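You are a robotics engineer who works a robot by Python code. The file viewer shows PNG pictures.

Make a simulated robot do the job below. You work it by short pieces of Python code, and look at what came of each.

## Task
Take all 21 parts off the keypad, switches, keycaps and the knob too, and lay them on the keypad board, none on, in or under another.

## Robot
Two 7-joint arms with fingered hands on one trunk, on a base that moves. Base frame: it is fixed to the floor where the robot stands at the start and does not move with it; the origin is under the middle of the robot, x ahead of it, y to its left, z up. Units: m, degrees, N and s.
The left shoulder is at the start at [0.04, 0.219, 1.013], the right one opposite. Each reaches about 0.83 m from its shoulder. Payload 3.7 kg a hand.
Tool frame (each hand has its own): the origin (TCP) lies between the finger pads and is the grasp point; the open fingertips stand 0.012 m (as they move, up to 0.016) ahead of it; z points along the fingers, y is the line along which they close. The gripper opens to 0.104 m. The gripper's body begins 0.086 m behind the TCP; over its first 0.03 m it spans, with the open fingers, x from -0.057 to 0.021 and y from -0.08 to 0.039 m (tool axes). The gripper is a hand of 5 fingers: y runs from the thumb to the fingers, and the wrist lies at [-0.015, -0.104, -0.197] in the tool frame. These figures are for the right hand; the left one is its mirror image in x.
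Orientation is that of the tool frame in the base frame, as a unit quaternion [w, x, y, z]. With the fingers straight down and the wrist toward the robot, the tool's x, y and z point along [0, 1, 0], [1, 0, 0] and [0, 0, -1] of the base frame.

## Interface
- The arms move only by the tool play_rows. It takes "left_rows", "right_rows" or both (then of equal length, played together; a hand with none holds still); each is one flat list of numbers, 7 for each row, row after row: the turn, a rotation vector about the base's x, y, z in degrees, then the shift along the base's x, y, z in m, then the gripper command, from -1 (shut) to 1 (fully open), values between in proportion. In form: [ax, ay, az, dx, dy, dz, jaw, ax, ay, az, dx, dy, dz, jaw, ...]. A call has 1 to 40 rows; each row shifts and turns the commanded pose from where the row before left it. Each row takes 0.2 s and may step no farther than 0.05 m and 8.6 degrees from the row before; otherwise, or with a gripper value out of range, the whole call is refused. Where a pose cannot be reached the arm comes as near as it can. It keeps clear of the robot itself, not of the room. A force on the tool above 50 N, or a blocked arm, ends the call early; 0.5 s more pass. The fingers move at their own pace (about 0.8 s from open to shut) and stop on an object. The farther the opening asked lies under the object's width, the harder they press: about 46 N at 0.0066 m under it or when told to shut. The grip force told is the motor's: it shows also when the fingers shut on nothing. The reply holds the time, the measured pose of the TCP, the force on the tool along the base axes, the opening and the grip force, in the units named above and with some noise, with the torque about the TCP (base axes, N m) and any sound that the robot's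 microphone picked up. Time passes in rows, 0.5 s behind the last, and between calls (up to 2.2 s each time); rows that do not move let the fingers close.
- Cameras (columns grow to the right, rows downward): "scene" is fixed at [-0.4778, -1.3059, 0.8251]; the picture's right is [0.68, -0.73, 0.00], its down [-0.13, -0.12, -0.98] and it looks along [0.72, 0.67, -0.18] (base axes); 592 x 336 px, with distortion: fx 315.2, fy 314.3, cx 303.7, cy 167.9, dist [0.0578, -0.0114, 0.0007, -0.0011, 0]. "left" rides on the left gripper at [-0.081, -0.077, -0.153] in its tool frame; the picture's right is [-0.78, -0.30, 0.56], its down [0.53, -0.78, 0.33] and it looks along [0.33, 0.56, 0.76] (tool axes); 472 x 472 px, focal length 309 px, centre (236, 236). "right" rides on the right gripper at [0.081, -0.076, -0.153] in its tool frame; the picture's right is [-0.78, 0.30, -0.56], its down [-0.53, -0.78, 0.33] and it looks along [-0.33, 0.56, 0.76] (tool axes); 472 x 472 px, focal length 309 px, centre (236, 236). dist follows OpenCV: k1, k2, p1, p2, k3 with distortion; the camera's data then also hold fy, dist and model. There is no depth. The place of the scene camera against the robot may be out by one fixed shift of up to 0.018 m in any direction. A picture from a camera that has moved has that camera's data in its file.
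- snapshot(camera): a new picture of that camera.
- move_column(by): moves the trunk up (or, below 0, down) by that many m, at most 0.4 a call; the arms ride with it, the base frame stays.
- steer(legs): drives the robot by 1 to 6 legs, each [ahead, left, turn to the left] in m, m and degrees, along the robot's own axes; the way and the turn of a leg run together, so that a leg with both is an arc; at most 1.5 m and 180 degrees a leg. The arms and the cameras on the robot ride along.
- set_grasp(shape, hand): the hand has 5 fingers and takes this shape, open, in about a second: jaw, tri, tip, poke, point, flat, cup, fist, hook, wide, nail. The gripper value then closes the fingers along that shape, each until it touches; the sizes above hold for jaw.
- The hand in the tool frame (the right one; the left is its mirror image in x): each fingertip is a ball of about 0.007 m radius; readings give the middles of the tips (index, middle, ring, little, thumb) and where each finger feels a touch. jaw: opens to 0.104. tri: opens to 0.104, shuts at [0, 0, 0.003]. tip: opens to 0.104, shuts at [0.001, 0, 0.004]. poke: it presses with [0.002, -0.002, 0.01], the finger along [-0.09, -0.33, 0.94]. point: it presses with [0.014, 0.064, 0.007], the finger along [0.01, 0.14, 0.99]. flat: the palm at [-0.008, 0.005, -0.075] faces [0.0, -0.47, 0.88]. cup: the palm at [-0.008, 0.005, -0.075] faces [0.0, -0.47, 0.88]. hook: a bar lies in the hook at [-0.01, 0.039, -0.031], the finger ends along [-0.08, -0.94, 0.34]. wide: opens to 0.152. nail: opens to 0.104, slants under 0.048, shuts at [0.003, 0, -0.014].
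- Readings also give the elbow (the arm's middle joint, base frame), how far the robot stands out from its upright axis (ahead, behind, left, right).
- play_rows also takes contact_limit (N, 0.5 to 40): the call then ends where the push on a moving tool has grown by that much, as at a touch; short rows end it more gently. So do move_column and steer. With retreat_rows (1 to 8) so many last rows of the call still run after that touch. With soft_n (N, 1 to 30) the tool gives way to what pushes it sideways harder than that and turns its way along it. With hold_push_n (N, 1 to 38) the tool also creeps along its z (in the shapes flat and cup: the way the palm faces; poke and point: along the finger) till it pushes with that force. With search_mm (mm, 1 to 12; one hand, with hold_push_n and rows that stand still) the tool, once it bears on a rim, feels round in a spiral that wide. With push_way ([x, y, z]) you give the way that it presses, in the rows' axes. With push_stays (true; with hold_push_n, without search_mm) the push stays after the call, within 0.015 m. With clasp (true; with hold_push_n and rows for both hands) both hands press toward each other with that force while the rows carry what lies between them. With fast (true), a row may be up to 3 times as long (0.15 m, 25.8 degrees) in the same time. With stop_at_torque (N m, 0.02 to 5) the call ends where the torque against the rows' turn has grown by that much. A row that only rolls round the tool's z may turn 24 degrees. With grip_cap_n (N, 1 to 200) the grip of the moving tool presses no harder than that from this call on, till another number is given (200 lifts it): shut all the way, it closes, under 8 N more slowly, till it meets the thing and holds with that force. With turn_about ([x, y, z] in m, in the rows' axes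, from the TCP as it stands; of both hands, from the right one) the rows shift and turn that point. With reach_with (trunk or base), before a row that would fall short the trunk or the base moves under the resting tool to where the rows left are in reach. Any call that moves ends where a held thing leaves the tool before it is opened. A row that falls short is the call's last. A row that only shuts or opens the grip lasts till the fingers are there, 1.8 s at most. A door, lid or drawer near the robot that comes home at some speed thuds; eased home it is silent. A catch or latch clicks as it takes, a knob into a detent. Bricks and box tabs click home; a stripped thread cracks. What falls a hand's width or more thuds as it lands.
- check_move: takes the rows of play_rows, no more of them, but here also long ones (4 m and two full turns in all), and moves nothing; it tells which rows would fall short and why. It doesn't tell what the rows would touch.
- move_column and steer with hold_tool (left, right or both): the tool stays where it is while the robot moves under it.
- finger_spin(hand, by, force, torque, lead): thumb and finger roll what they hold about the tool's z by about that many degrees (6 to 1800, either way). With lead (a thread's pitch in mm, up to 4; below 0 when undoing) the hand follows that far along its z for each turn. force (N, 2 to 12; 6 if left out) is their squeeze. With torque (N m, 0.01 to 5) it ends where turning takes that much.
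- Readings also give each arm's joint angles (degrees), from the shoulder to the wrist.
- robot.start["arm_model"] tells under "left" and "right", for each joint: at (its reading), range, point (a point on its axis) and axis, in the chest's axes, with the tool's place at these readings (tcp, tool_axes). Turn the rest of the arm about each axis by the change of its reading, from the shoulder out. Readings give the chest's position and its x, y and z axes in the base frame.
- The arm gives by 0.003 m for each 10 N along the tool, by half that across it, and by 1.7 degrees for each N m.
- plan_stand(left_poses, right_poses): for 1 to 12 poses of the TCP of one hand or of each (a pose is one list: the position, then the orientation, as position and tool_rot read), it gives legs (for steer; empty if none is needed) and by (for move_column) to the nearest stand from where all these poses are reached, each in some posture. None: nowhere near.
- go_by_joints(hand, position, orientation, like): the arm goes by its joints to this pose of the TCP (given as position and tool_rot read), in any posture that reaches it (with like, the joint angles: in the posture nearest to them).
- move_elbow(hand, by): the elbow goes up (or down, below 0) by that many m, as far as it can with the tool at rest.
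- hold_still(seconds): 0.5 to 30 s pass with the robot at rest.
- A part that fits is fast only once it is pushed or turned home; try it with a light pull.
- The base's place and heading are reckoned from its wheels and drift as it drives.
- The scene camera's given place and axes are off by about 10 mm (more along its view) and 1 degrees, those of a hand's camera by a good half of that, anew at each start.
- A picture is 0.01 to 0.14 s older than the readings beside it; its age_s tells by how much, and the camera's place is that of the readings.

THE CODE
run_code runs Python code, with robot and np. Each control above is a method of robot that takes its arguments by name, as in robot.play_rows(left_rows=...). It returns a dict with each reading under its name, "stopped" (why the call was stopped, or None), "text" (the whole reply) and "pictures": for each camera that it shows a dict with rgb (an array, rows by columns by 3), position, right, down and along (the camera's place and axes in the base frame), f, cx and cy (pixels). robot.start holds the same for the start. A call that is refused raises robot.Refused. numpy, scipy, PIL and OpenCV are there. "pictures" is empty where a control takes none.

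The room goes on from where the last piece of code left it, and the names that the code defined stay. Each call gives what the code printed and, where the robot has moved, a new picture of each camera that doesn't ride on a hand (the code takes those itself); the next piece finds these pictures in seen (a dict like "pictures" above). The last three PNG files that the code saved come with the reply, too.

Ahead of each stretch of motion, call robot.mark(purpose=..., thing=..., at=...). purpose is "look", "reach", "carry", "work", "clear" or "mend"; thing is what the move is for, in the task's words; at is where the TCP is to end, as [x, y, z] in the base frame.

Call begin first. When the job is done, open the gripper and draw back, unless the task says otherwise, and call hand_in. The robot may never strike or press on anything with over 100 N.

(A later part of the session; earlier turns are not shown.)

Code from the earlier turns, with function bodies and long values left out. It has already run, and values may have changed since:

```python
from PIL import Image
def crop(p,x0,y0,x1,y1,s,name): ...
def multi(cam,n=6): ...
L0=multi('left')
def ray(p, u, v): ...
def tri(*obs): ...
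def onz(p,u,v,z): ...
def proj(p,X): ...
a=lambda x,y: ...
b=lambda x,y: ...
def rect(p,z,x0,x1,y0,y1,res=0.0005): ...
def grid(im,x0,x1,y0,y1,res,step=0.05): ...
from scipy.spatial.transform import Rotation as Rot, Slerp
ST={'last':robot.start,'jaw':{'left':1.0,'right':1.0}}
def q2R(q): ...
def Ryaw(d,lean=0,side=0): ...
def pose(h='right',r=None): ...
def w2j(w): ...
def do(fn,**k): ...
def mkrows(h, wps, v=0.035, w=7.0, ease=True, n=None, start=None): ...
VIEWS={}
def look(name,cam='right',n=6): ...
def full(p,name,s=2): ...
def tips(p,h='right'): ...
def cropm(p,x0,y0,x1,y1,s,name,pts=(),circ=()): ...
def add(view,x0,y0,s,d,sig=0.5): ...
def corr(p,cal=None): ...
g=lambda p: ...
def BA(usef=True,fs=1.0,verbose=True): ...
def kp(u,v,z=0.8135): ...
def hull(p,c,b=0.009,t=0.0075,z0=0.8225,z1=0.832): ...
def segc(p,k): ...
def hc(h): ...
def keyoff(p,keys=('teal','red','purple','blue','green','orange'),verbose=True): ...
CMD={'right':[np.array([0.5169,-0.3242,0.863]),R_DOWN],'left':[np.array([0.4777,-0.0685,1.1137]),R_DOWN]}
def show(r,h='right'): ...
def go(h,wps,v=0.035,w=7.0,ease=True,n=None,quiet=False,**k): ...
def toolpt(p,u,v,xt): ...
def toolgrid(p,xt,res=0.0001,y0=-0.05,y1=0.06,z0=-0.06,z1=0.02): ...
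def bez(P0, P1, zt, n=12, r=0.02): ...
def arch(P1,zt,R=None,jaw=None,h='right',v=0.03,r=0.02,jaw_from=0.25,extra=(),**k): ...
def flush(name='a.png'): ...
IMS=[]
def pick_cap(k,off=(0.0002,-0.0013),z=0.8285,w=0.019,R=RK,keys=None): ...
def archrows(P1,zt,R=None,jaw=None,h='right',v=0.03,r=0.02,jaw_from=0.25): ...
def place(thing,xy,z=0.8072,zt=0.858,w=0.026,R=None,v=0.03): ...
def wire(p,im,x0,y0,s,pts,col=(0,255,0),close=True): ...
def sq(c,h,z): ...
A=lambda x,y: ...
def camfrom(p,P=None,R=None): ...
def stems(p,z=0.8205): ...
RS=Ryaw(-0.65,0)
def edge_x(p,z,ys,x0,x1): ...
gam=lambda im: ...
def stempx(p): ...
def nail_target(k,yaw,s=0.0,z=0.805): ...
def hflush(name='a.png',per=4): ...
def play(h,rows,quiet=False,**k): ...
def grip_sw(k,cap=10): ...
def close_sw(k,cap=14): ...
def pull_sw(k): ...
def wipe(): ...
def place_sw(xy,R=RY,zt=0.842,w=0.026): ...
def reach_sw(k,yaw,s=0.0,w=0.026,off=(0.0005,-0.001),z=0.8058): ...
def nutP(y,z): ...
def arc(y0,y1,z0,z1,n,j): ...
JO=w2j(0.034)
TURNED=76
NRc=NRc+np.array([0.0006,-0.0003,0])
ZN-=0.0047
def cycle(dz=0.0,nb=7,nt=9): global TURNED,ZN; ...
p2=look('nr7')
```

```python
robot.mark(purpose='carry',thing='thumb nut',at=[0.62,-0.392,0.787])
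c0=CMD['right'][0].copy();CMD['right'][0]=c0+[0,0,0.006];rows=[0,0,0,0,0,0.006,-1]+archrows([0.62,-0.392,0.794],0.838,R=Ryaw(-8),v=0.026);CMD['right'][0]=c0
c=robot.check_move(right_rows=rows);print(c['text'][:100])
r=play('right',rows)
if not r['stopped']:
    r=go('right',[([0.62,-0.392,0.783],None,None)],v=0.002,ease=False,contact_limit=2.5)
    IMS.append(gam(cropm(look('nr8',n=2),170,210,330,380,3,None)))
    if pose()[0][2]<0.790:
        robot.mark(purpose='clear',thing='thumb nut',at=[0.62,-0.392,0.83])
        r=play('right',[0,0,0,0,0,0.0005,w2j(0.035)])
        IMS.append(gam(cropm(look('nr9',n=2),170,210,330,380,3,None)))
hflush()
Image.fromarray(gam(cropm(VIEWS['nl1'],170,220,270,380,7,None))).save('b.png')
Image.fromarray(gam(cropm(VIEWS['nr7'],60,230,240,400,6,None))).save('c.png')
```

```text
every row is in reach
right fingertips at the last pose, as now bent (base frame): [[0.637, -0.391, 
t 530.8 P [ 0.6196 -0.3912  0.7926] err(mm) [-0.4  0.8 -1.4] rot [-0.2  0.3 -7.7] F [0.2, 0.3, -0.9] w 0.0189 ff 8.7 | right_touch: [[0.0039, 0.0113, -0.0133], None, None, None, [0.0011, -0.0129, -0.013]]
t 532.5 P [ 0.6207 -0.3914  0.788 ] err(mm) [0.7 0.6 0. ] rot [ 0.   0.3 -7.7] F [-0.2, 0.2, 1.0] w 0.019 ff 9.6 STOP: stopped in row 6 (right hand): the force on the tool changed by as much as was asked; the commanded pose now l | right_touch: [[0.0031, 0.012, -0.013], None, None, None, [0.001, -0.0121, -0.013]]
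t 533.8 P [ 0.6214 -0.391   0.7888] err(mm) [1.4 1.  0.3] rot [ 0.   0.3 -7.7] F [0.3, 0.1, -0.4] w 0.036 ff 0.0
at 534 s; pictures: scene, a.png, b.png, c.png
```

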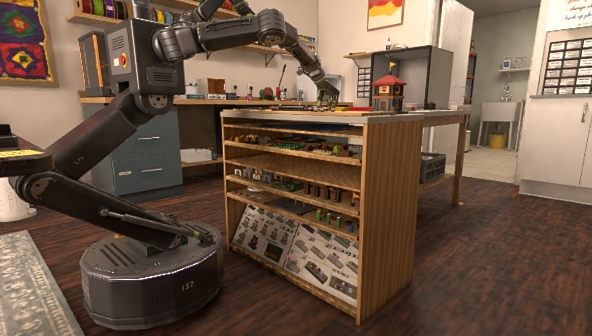

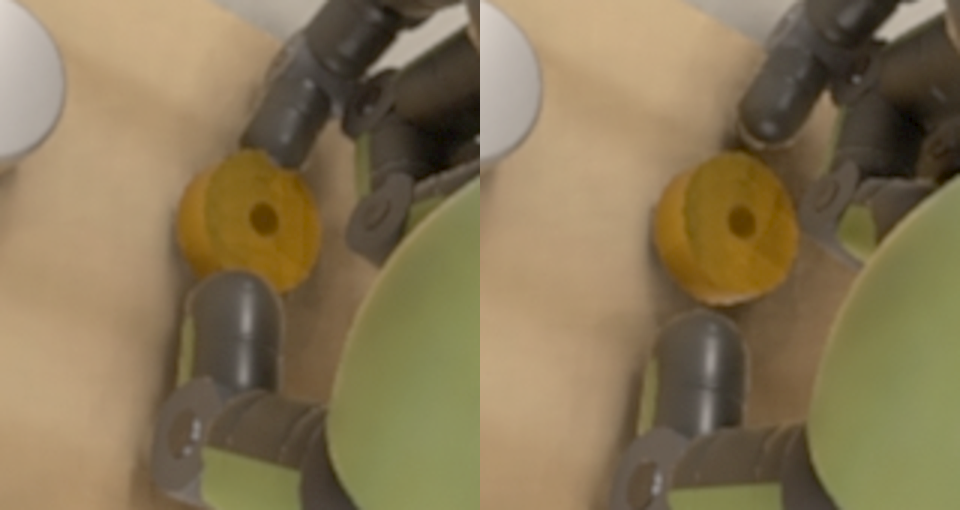

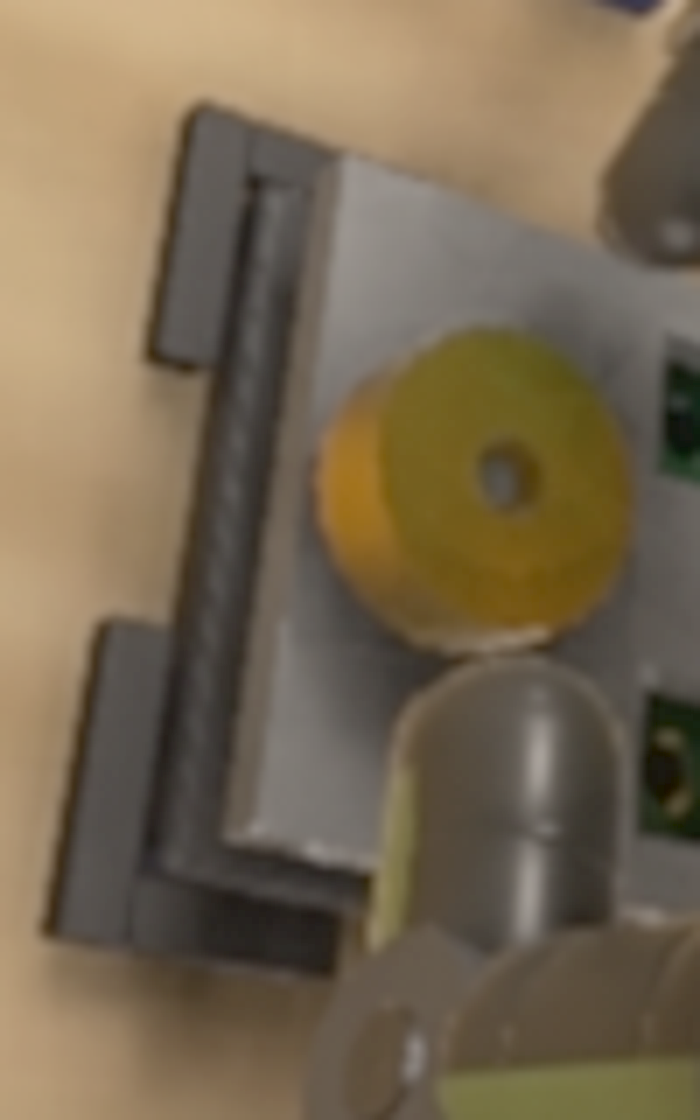

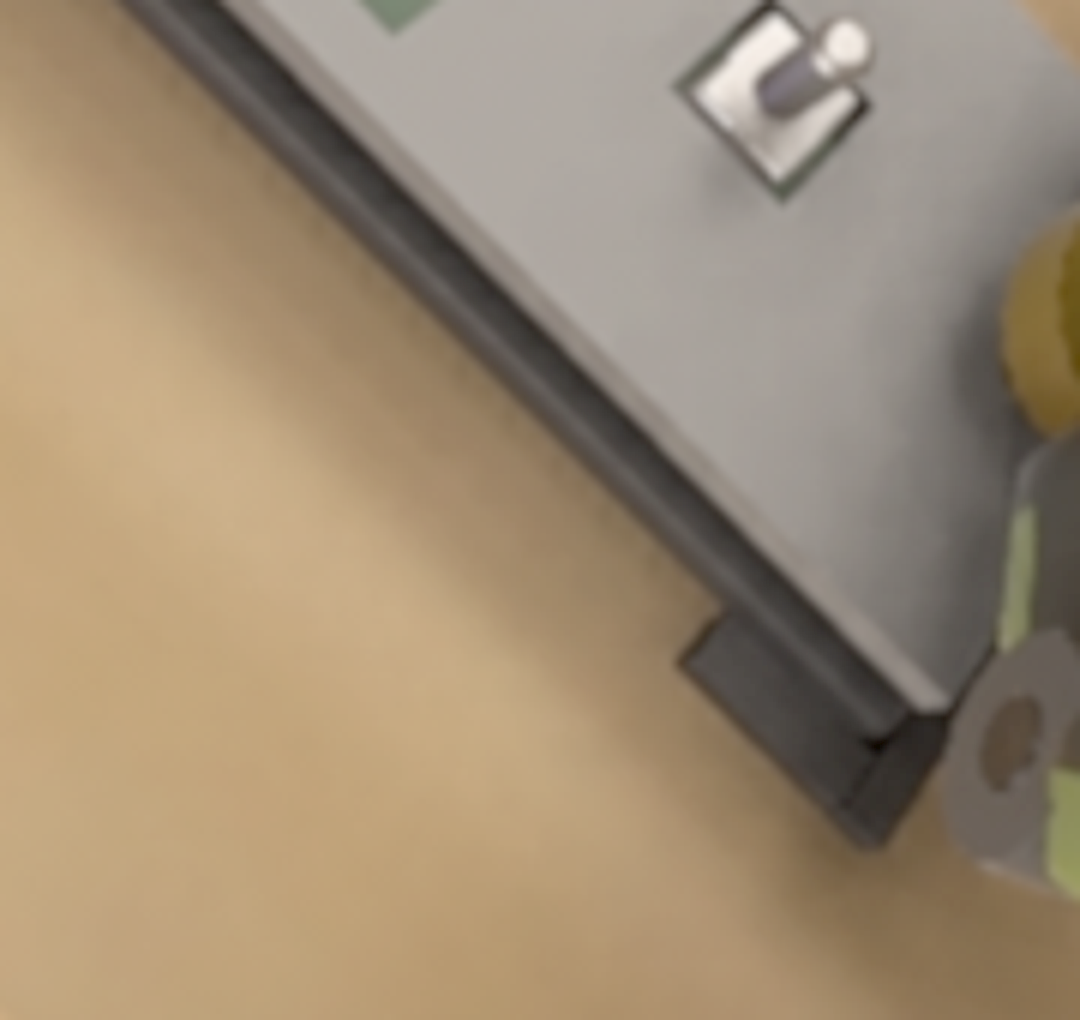

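```python
for nm,pts in (('y9',[((222,24),(233,22)),((229,125),(246,123)),((869,291),(876,290)),((886,333),(892,331))]),):
    q=camfrom(VIEWS[nm])
    for z in (0.7975,0.80,0.8025):
        print(z,[np.mean([onz(q,u/2,v/2,z) for u,v in pp],0)[:2].round(4).tolist() for pp in pts])
q=corr(L0);print([onz(q,200+u/4,180+v/4,0.80)[:2].round(4).tolist() for u,v in ((438,255),(475,330),(187,408),(210,480))])
q=camfrom(VIEWS['R8']);print([onz(q,u/2,v/2,0.80)[:2].round(4).tolist() for u,v in ((779,767),(777,866))])
crop(VIEWS['y9'],95,0,145,80,10,'a.png')
full(VIEWS['nr9'],'b.png')
for tgt in ([0.62,0.003,0.803],[0.62,-0.562,0.803]):
  for side in (0,-15,15):
    R=Rot.from_euler('x',side,degrees=True)*Ryaw(-0.55)
    rows=mkrows('right',[([0.52,-0.28,0.85],R,None),(np.r_[tgt[:2],0.85],R,None),(tgt,R,None)],0.05,8,ease=False,start=tuple(CMD['right']))
    c=robot.check_move(right_rows=rows);print(tgt,side,c['text'][:330].replace('\n',' '))
```

```text
0.7975 [[0.6378, -0.0668], [0.6002, -0.066], [0.631, -0.5015], [0.5976, -0.499]]
0.8 [[0.6344, -0.0658], [0.5975, -0.0651], [0.6277, -0.4926], [0.5949, -0.4901]]
0.8025 [[0.6309, -0.0649], [0.5947, -0.0642], [0.6243, -0.4836], [0.5922, -0.4811]]
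[[0.6319, -0.0681], [0.5953, -0.0667], [0.6326, 0.0631], [0.5974, 0.0649]]
[[0.629, -0.4963], [0.593, -0.4965]]
[0.62, 0.003, 0.803] 0 every row is in reach right fingertips at the last pose, as now bent (base frame): [[0.646, 0.005, 0.817], [0.617, -0.005, 0.851], [0.613, -0.021, 0.859], [0.612, -0.032, 0.867], [0.595, 0.006, 0.818]]
[0.62, 0.003, 0.803] -15 every row is in reach right fingertips at the last pose, as now bent (base frame): [[0.646, 0.009, 0.816], [0.617, 0.007, 0.851], [0.613, -0.006, 0.863], [0.612, -0.015, 0.874], [0.595, 0.009, 0.817]]
[0.62, 0.003, 0.803] 15 every row is in reach right fingertips at the last pose, as now bent (base frame): [[0.646, 0.002, 0.817], [0.617, -0.018, 0.847], [0.613, -0.035, 0.85], [0.612, -0.048, 0.855], [0.595, 0.002, 0.818]]
[0.62, -0.562, 0.803] 0 right hand would fall short: row 9, 10 (row 9: joint 7 at its end (1 is at the shoulder); short by 0.045 m and 0.0 degrees; another posture of the arm reaches the last pose; with reach_with the robot looks for a place from which the rows are in reach) right fingertips at the last pose, as now bent (base frame): [[0.646, -0.56, 0
[0.62, -0.562, 0.803] -15 right hand would fall short: row 10 (row 10: joint 7 at its end (1 is at the shoulder); short by 0.044 m and 0.0 degrees; another posture of the arm reaches the last pose; with reach_with the robot looks for a place from which the rows are in reach) right fingertips at the last pose, as now bent (base frame): [[0.646, -0.557, 0.
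[0.62, -0.562, 0.803] 15 right hand would fall short: row 8, 9, 10, 11 (row 8: joint 7 at its end (1 is at the shoulder); short by 0.042 m and 0.0 degrees; no clear posture reaches the last pose from here; it does with the base 0.1 m ahead and 0.0 to the left; it does with the tool turned by [0.0, -29.0, -8.0] degrees about the base axes; with reach_wit
at 534 s; pictures: scene, a.png, b.png
```

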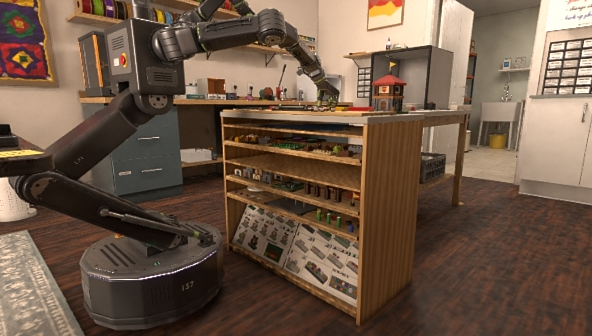

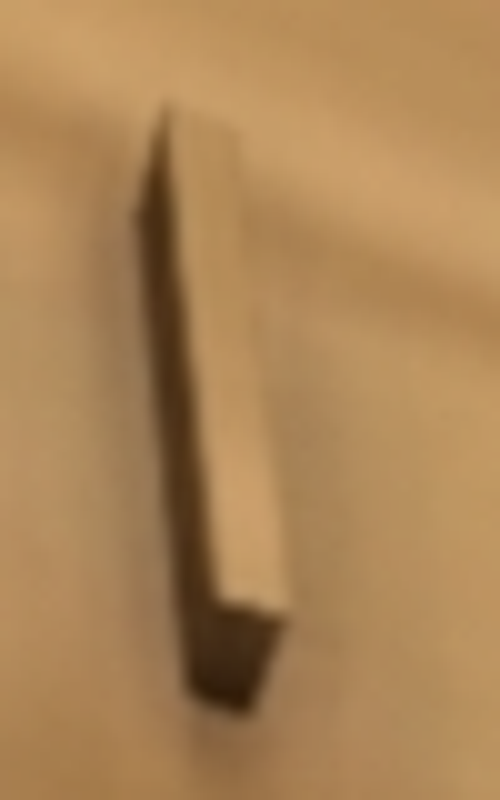

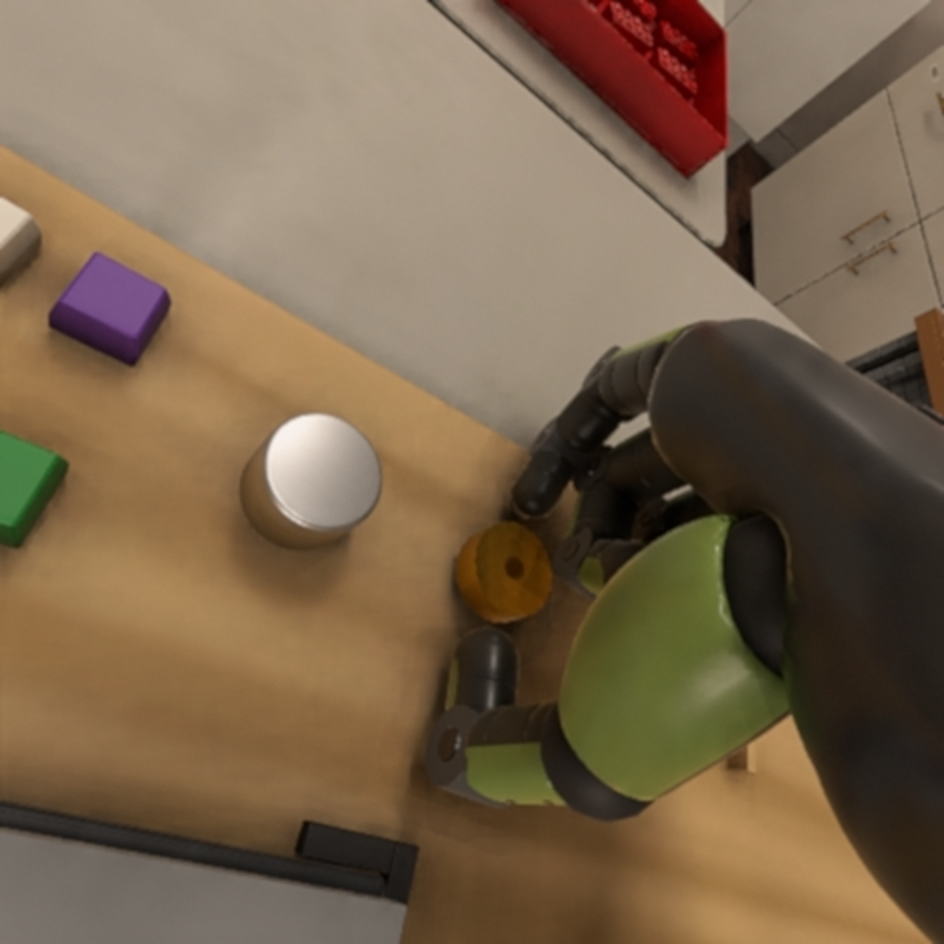

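```python
robot.mark(purpose='reach',thing='switch plate',at=[0.5175,-0.281,0.814])
r=play('right',archrows([0.5175,-0.281,0.852],0.852,R=RS,v=0.03,r=0.025))
r=do('set_grasp',shape='tri',hand='right');ST['jaw']['right']=1.0
r=go('right',[([0.5175,-0.281,0.843],None,w2j(0.076)),([0.5175,-0.281,0.83],None,w2j(0.076))],v=0.008,ease=False);print(r['right_fingertips'])
p=look('pl1');q=camfrom(p,*CMD['right'])
pc=[kp(sx*0.03,sy*0.096,0.8115) for sx,sy in((-1,-1),(-1,1),(1,1),(1,-1))]
im=cropm(q,0,120,400,460,3,None,circ=[(t,0.007) for t in tips(p)[[0,1,4]]]);wire(q,im,0,120,3,pc)
Image.fromarray(gam(im)).save('a.png')
```

```text
t 536.4 P [ 0.5178 -0.2811  0.8525] err(mm) [ 0.3 -0.1  0.5] rot [ 0.  -0.2 -0.6] F [-0.2, -0.5, -0.8] w 0.0361 ff 0.1
t 538.4 P [ 0.5176 -0.2795  0.8297] err(mm) [ 0.1  1.5 -0.3] rot [ 0.1  0.1 -0.2] F [0.2, 0.3, 0.3] w 0.0743 ff 0.0
[[0.0092, 0.0452, 0.0044], [-0.009, 0.0448, 0.0031], [-0.0249, -0.0084, -0.0552], [-0.0352, -0.009, -0.0625], [0.0012, -0.0452, 0.0031]]
at 538 s; pictures: scene, a.png
```

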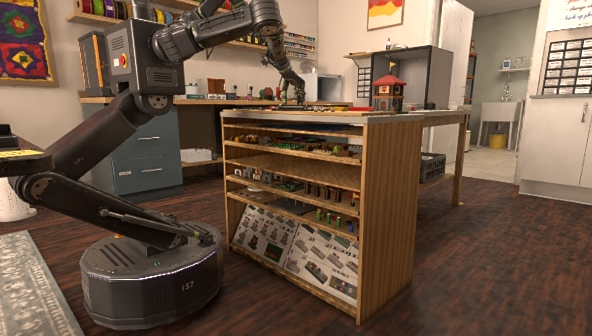

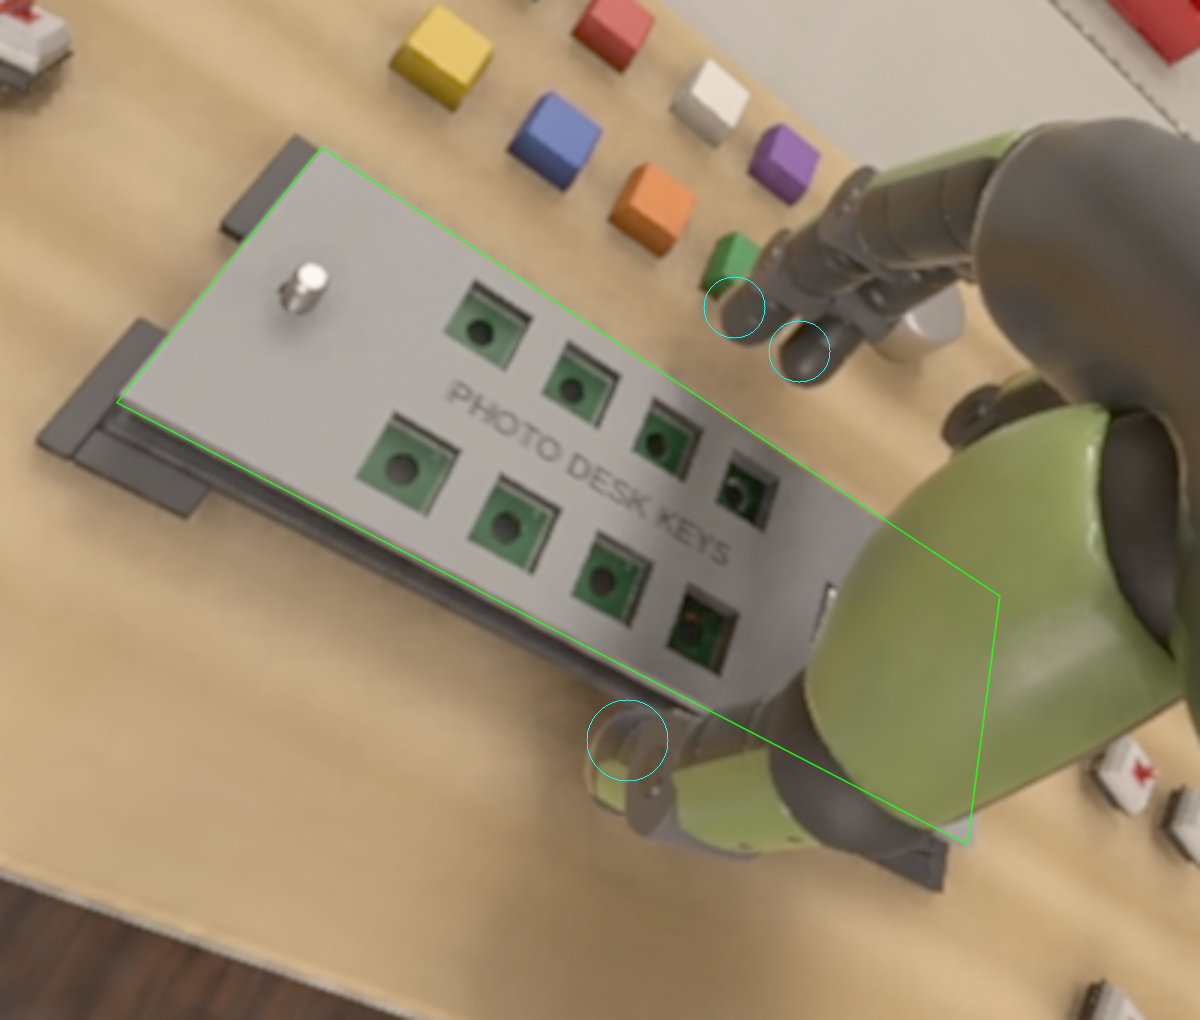

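```python
q9=camfrom(VIEWS['nr9']);print(q9['position'])
for z in (0.797,0.80,0.803): print(z,'case far',onz(q9,100/2,817/2,z)[:2],'jig',onz(q9,310/2,823/2,z)[:2])
print('plate far',onz(q9,100/2,846/2,0.8115)[:2])
q7=camfrom(VIEWS['nr7']);print(q7['position'])
A=lambda x,y:(q7,60+x/6,230+y/6)
print('plate near top',onz(*A(620,385),0.8115)[:2])
for z in (0.806,0.808,0.809): print('plate near bottom',z,onz(*A(608,400),z)[:2])
for z in (0.796,0.798,0.80,0.802): print('case rim',z,onz(*A(585,432),z)[:2])
print('case foot',onz(*A(570,455),0.7915)[:2])
Image.fromarray(gam(cropm(VIEWS['pl1'],5,215,105,305,10,None))).save('a.png')
Image.fromarray(gam(cropm(VIEWS['nr9'],100,390,230,472,8,None))).save('b.png')
```

```text
[ 0.557  -0.3028  0.9334]
0.797 case far [ 0.548  -0.3194] jig [ 0.5536 -0.3569]
0.8 case far [ 0.5482 -0.319 ] jig [ 0.5537 -0.3557]
0.803 case far [ 0.5484 -0.3186] jig [ 0.5537 -0.3545]
plate far [ 0.5453 -0.3193]
[ 0.4246 -0.31    0.9627]
plate near top [ 0.4871 -0.333 ]
plate near bottom 0.806 [ 0.4876 -0.3339]
plate near bottom 0.808 [ 0.4868 -0.3336]
plate near bottom 0.809 [ 0.4864 -0.3335]
case rim 0.796 [ 0.488  -0.3359]
case rim 0.798 [ 0.4872 -0.3356]
case rim 0.8 [ 0.4865 -0.3353]
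case rim 0.802 [ 0.4857 -0.335 ]
case foot [ 0.4871 -0.337 ]
at 538 s; pictures: a.png, b.png
```

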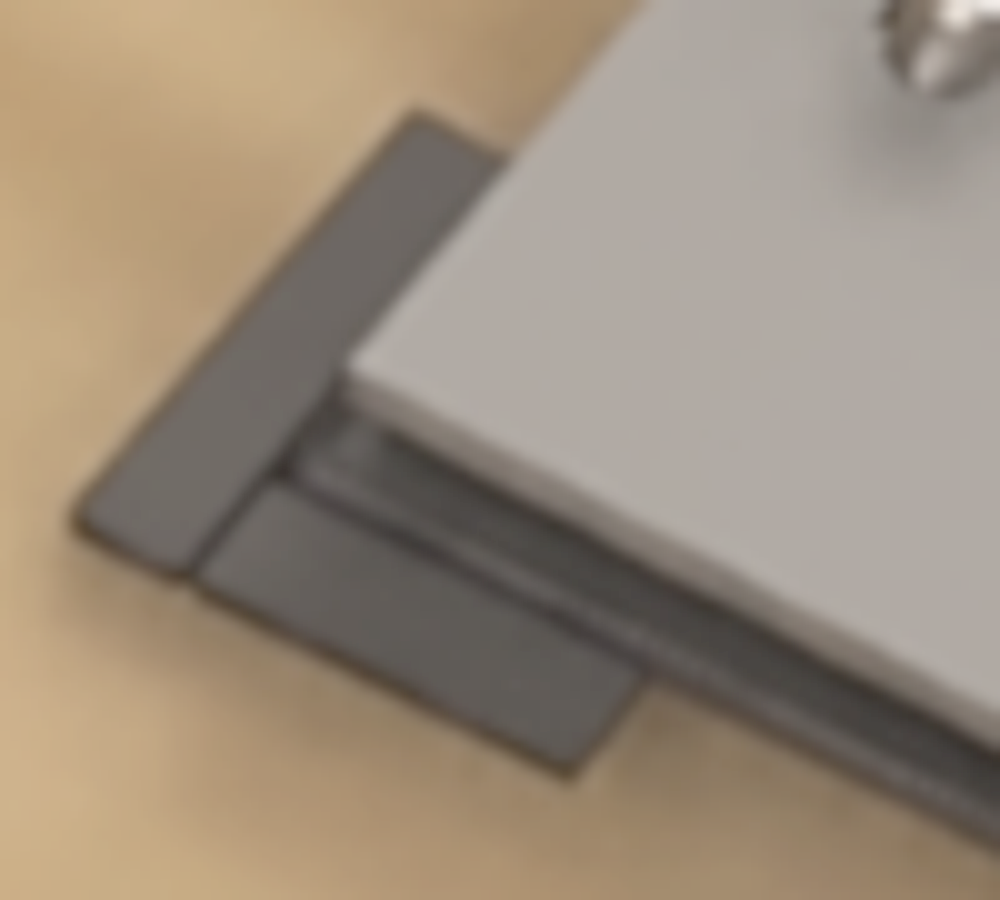

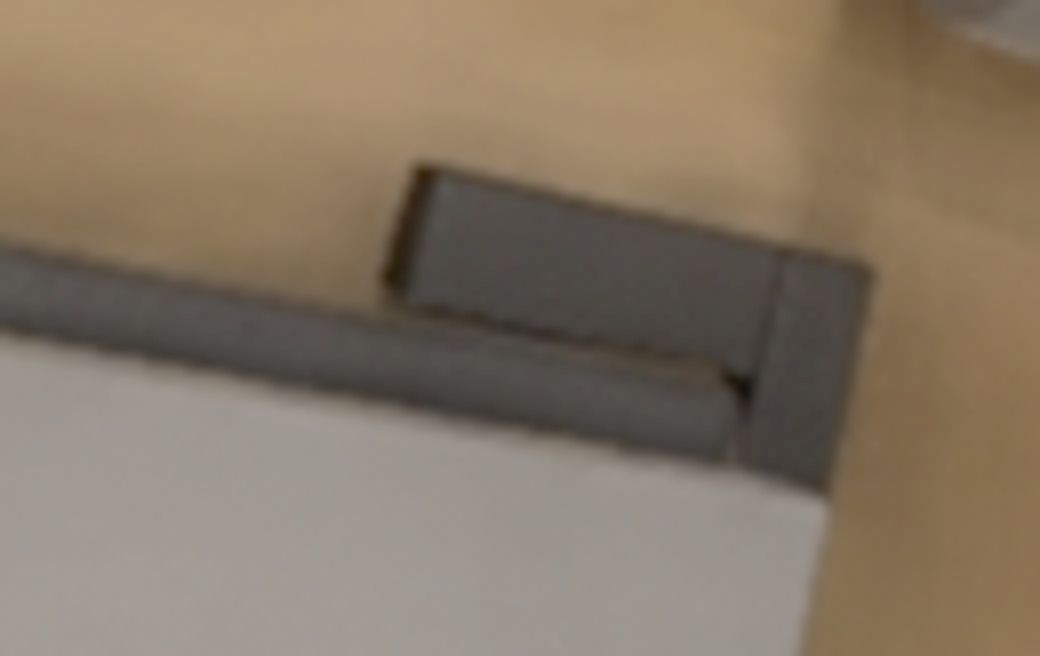

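```python
r=go('right',[([0.5172,-0.282,0.8125],None,None)],v=0.005,ease=False,contact_limit=3)
if not r['stopped']:
    r=play('right',[0,0,0,0,0,0,w2j(0.064), 0,0,0,0,0,0,-1],grip_cap_n=12);print(r['right_fingertips'],r['right_moment'])
    p1=look('pl2')
    t=r.get('right_touch') or [None]*5
    if t[4] and (t[0] or t[1]):
        robot.mark(purpose='work',thing='switch plate',at=[0.5172,-0.282,0.845])
        r=play('right',[0,0,0,0,0,0.003,-1]*3,contact_limit=7);print(r['right_fingertips'],r['right_moment'])
    p2=look('pl3')
    Image.fromarray(gam(np.hstack([cropm(p,0,120,380,440,2,None) for p in (p1,p2)]))).save('a.png')
```

```text
t 539.6 P [ 0.5181 -0.281   0.8137] err(mm) [0.9 1.  1.2] rot [ 0.1 -0.1 -0.2] F [0.5, 0.2, 0.7] w 0.0743 ff 0.0
t 541.3 P [ 0.5179 -0.2811  0.8137] err(mm) [0.7 0.9 1.2] rot [ 0.1 -0.1 -0.2] F [-0.8, -0.1, 1.0] w 0.0486 ff 12.1 | right_mean force: [-0.23, 0.09, 0.11] | right_touch: [[0.0092, 0.029, 0.0039], [-0.0078, 0.0281, 0.0039], None, None, [0.0001, -0.0291, 0.0026]]
[[0.0091, 0.0328, 0.0036], [-0.008, 0.0331, 0.0037], [-0.0251, -0.007, -0.0597], [-0.0348, -0.0079, -0.066], [0.0006, -0.0316, 0.0033]] [-0.01, 0.0, 0.03]
t 542.4 P [ 0.5187 -0.2805  0.821 ] err(mm) [ 1.5  1.5 -0.5] rot [ 0.1  0.1 -0.2] F [0.0, -0.6, -0.8] w 0.0482 ff 11.5 | right_touch: [[0.0083, 0.0282, 0.0038], [-0.0078, 0.0289, 0.0038], None, None, [-0.0008, -0.0295, 0.0032]]
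[[0.0092, 0.0328, 0.0034], [-0.0077, 0.0315, 0.0043], [-0.0244, -0.0059, -0.0653], [-0.0362, -0.0063, -0.0702], [0.0006, -0.0316, 0.0033]] [0.01, 0.04, 0.0]
at 542 s; pictures: scene, a.png
```

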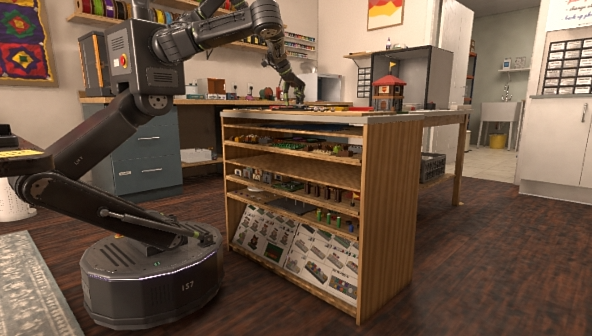

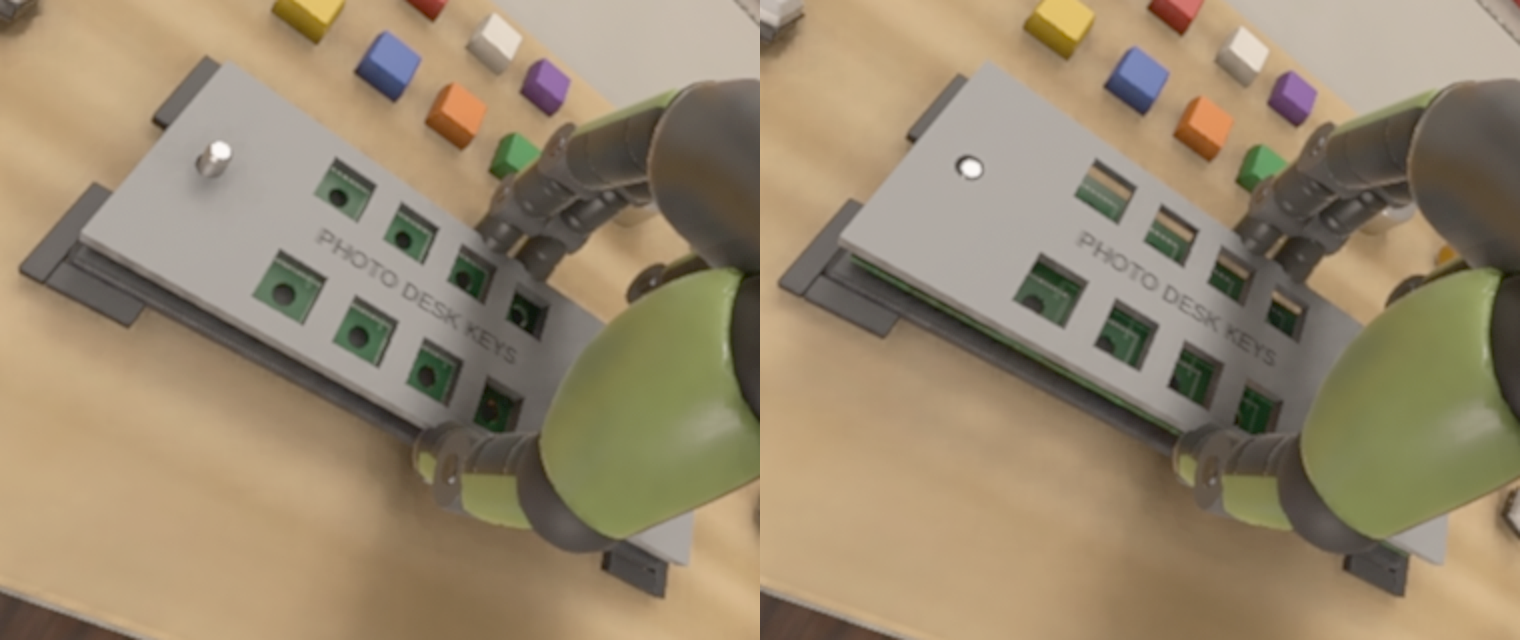

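```python
r=play('right',[0,0,0,0,0,0.004,-1]+[0,0,0,0,0,0.005,-1]*3,contact_limit=7)
if not r['stopped']:
    robot.mark(purpose='carry',thing='switch plate',at=[0.616,-0.003,0.806])
    rows=mkrows('right',[([0.5172,-0.282,0.847],None,None),([0.53,-0.272,0.853],None,None),([0.585,-0.21,0.848],None,None),([0.61,-0.12,0.834],None,None),([0.616,-0.03,0.83],None,None),([0.616,-0.008,0.825],None,None),([0.616,-0.003,0.814],None,None)],0.028,7,start=tuple(CMD['right']))
    c=robot.check_move(right_rows=rows);print(c['text'][:100])
    if 'every row' in c['text']: r=play('right',rows)
p=look('pl4');q=camfrom(p)
im=cropm(q,0,100,400,460,3,None)
for y in (-0.066,0.064): wire(q,im,0,100,3,[[0.597,y,0.7995],[0.634,y,0.7995]],close=False)
Image.fromarray(gam(im)).save('a.png')
```

```text
t 543.6 P [ 0.5181 -0.2798  0.8394] err(mm) [ 0.9  2.2 -1.1] rot [ 0.1  0.1 -0.2] F [0.1, -0.5, -0.2] w 0.0482 ff 12.0 | right_touch: [[0.0084, 0.0294, 0.0045], [-0.0084, 0.0285, 0.0042], None, None, [0.0003, -0.0286, 0.003]]
every row is in reach
right fingertips at the last pose, as now bent (base frame): [[0.649, 0.006, 0
t 547.3 P [ 0.6168 -0.0015  0.8145] err(mm) [0.8 1.5 0.5] rot [ 0.1  0.2 -0.3] F [-0.1, 0.4, -0.4] w 0.0484 ff 11.7 | right_touch: [[0.0101, 0.0293, 0.0038], [-0.0091, 0.0291, 0.0041], None, None, [0.0005, -0.0296, 0.0028]]
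at 547 s; pictures: scene, a.png
```

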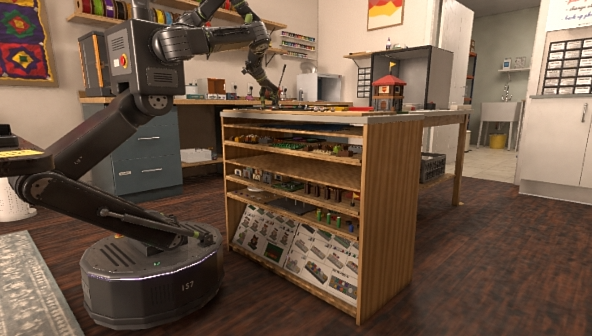

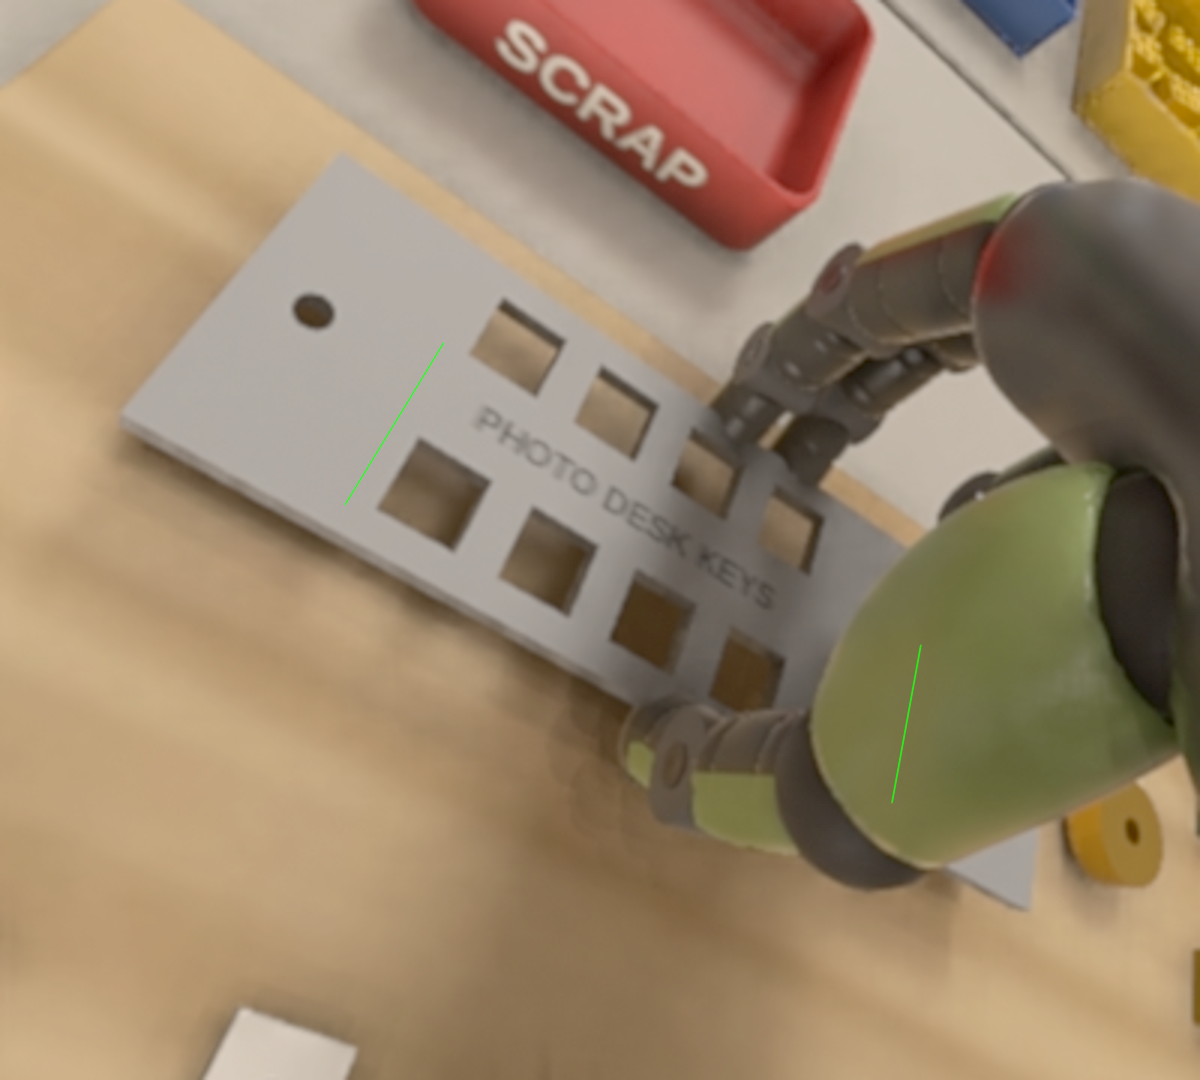

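```python
r=go('right',[([0.616,-0.003,0.801],None,None)],v=0.002,ease=False,contact_limit=2.8)
p1=look('pl5')
if pose()[0][2]<0.8085:
    robot.mark(purpose='clear',thing='switch plate',at=[0.616,-0.003,0.835])
    r=play('right',[0,0,0,0,0,0.0004,w2j(0.073)])
    p2=look('pl6')
    Image.fromarray(gam(np.hstack([cropm(p,0,120,400,440,2,None) for p in (p1,p2)]))).save('a.png')
```

```text
t 549.4 P [ 0.6167 -0.0018  0.8044] err(mm) [0.7 1.2 0. ] rot [ 0.1  0.2 -0.2] F [0.4, 0.1, 1.3] w 0.0484 ff 11.8 STOP: stopped in row 7 (right hand): the force on the tool changed by as much as was asked; the commanded pose now l | right_touch: [[0.0077, 0.0291, 0.0037], [-0.0087, 0.03, 0.0043], None, None, [-0.0013, -0.0293, 0.0027]]
t 550.7 P [ 0.6166 -0.002   0.8041] err(mm) [ 0.6  1.  -0.7] rot [ 0.1  0.2 -0.3] F [0.3, 0.6, 0.0] w 0.0733 ff 0.1
at 551 s; pictures: scene, a.png
```

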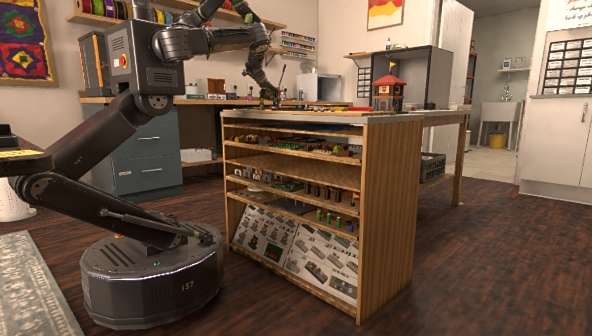

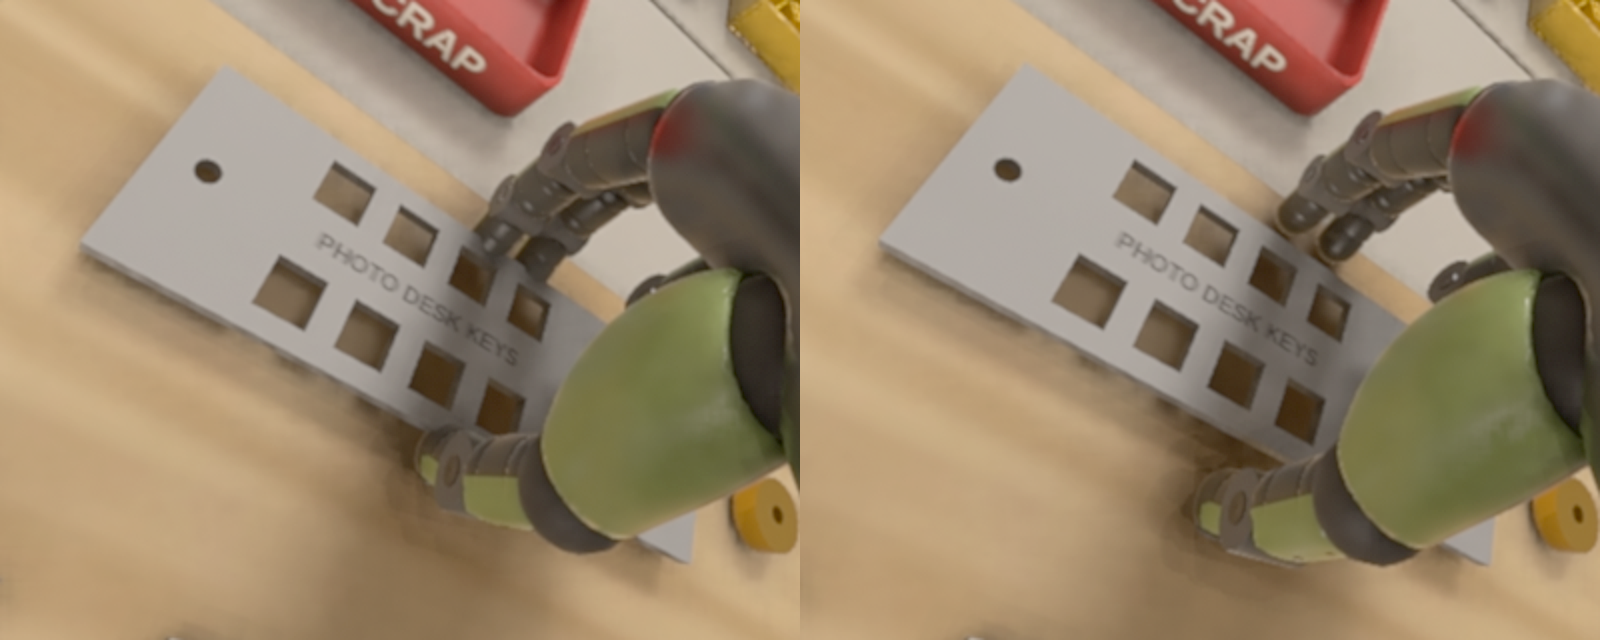

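```python
robot.mark(purpose='reach',thing='circuit board',at=[0.5175,-0.281,0.812])
rows=mkrows('right',[([0.616,-0.003,0.822],None,None),([0.615,-0.02,0.832],None,None),([0.60,-0.12,0.836],None,None),([0.56,-0.21,0.848],None,None),([0.525,-0.27,0.848],None,None),([0.5172,-0.282,0.84],None,None),([0.5172,-0.282,0.832],None,None)],0.035,7,start=tuple(CMD['right']))
c=robot.check_move(right_rows=rows);print(c['text'][:100])
if 'every row' in c['text']: r=play('right',rows)
p=look('pc1');q=camfrom(p,*CMD['right'])
Image.fromarray(gam(cropm(q,0,120,400,460,3,None))).save('a.png')
ext=(0.46,0.58,-0.40,-0.16);res=0.0002
Image.fromarray(gam(grid(rect(q,0.8062,*ext,res),*ext,res,0.02))).save('b.png')
```

```text
every row is in reach
right fingertips at the last pose, as now bent (base frame): [[0.561, -0.273, 
t 553.8 P [ 0.5161 -0.2812  0.8312] err(mm) [-1.1  0.8 -0.8] rot [ 0.1  0.2 -0.2] F [-0.7, 0.7, -0.4] w 0.0732 ff 0.0
at 554 s; pictures: scene, a.png, b.png
```

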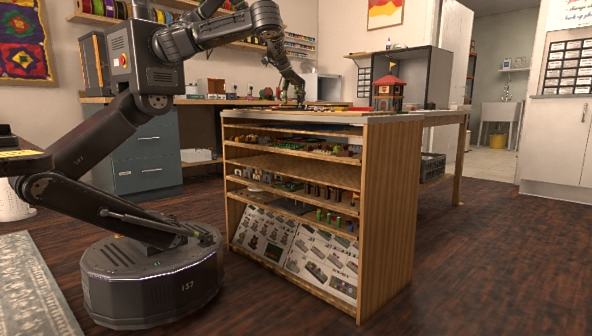

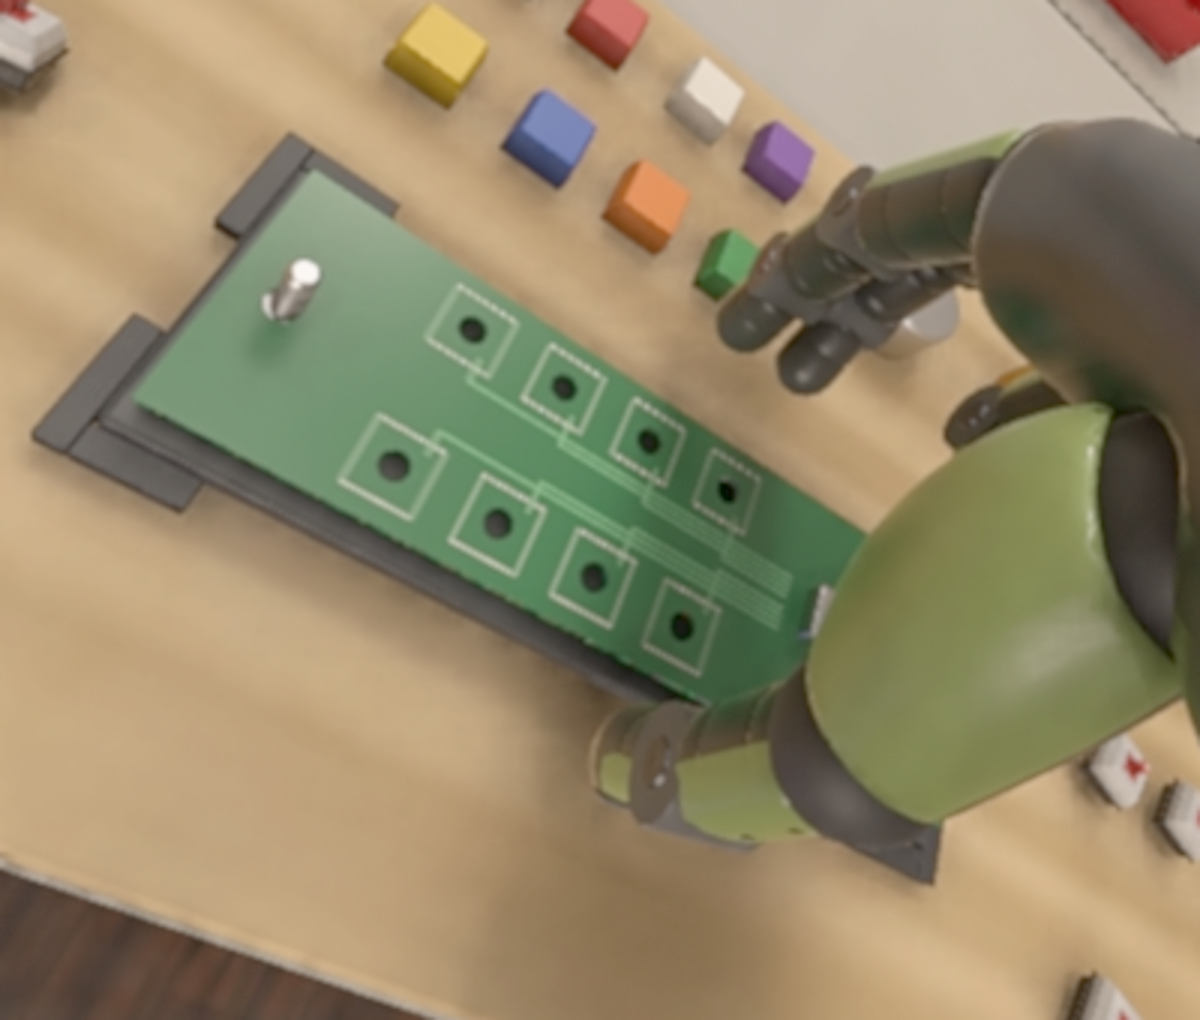

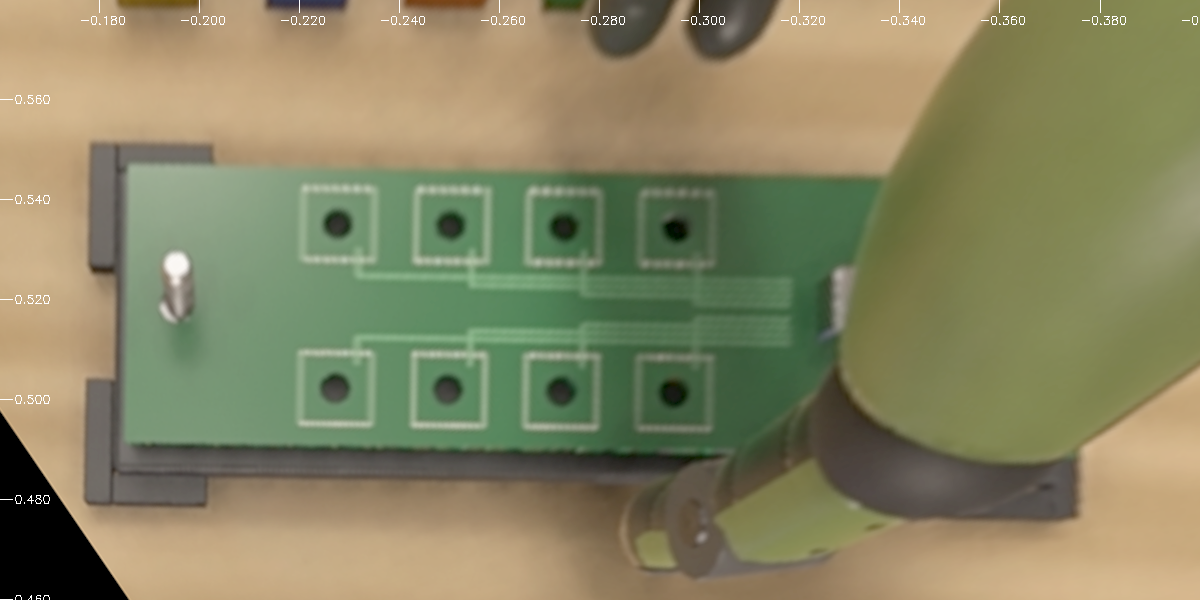

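```python
r=go('right',[([0.5175,-0.2835,0.826],None,w2j(0.07)),([0.5175,-0.2835,0.8093],None,w2j(0.07))],v=0.005,ease=False,contact_limit=3)
if not r['stopped']:
    r=play('right',[0,0,0,0,0,0,w2j(0.059), 0,0,0,0,0,0,-1],grip_cap_n=9);print(r['right_fingertips'],r['right_moment'])
    p1=look('pc2')
    t=r.get('right_touch') or [None]*5
    if t[4] and (t[0] or t[1]):
        robot.mark(purpose='work',thing='circuit board',at=[0.5175,-0.2835,0.84])
        r=play('right',[0,0,0,0,0,0.003,-1]*3,contact_limit=6);print(r['right_fingertips'],r['right_moment'])
    p2=look('pc3')
    Image.fromarray(gam(np.hstack([cropm(p,0,120,380,440,2,None) for p in (p1,p2)]))).save('a.png')
```

```text
t 555.2 P [ 0.5177 -0.2829  0.8095] err(mm) [0.2 0.6 0.2] rot [ 0.1  0.2 -0.3] F [0.2, -0.4, 0.5] w 0.07 ff 0.0
t 556.7 P [ 0.5191 -0.283   0.8101] err(mm) [1.6 0.5 0.8] rot [ 0.1  0.1 -0.3] F [1.1, -0.4, 1.1] w 0.0513 ff 7.5 | right_mean force: [0.56, -0.04, 0.75] | right_touch: [[0.0087, 0.0291, 0.0038], [-0.0087, 0.0292, 0.0073], None, None, [0.0002, -0.0266, 0.003]]
[[0.0078, 0.0321, 0.0044], [-0.0093, 0.0332, 0.0039], [-0.0251, -0.0068, -0.0589], [-0.0348, -0.0085, -0.0641], [-0.0002, -0.0331, 0.0035]] [0.0, -0.08, -0.02]
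t 557.8 P [ 0.5181 -0.2838  0.8174] err(mm) [ 0.6 -0.3 -0.9] rot [ 0.1  0.1 -0.3] F [-1.3, 0.6, 1.1] w 0.0356 ff 9.0 | right_touch: [[0.01, 0.0275, -0.0131], None, None, None, [-0.0021, -0.0193, 0.0088]]
[[0.0088, 0.0243, 0.0028], [-0.0093, 0.0213, 0.0024], [-0.0256, -0.0052, -0.0647], [-0.0366, -0.0047, -0.0704], [-0.0001, -0.0213, 0.0026]] [0.0, 0.12, -0.06]
at 558 s; pictures: scene, a.png
```

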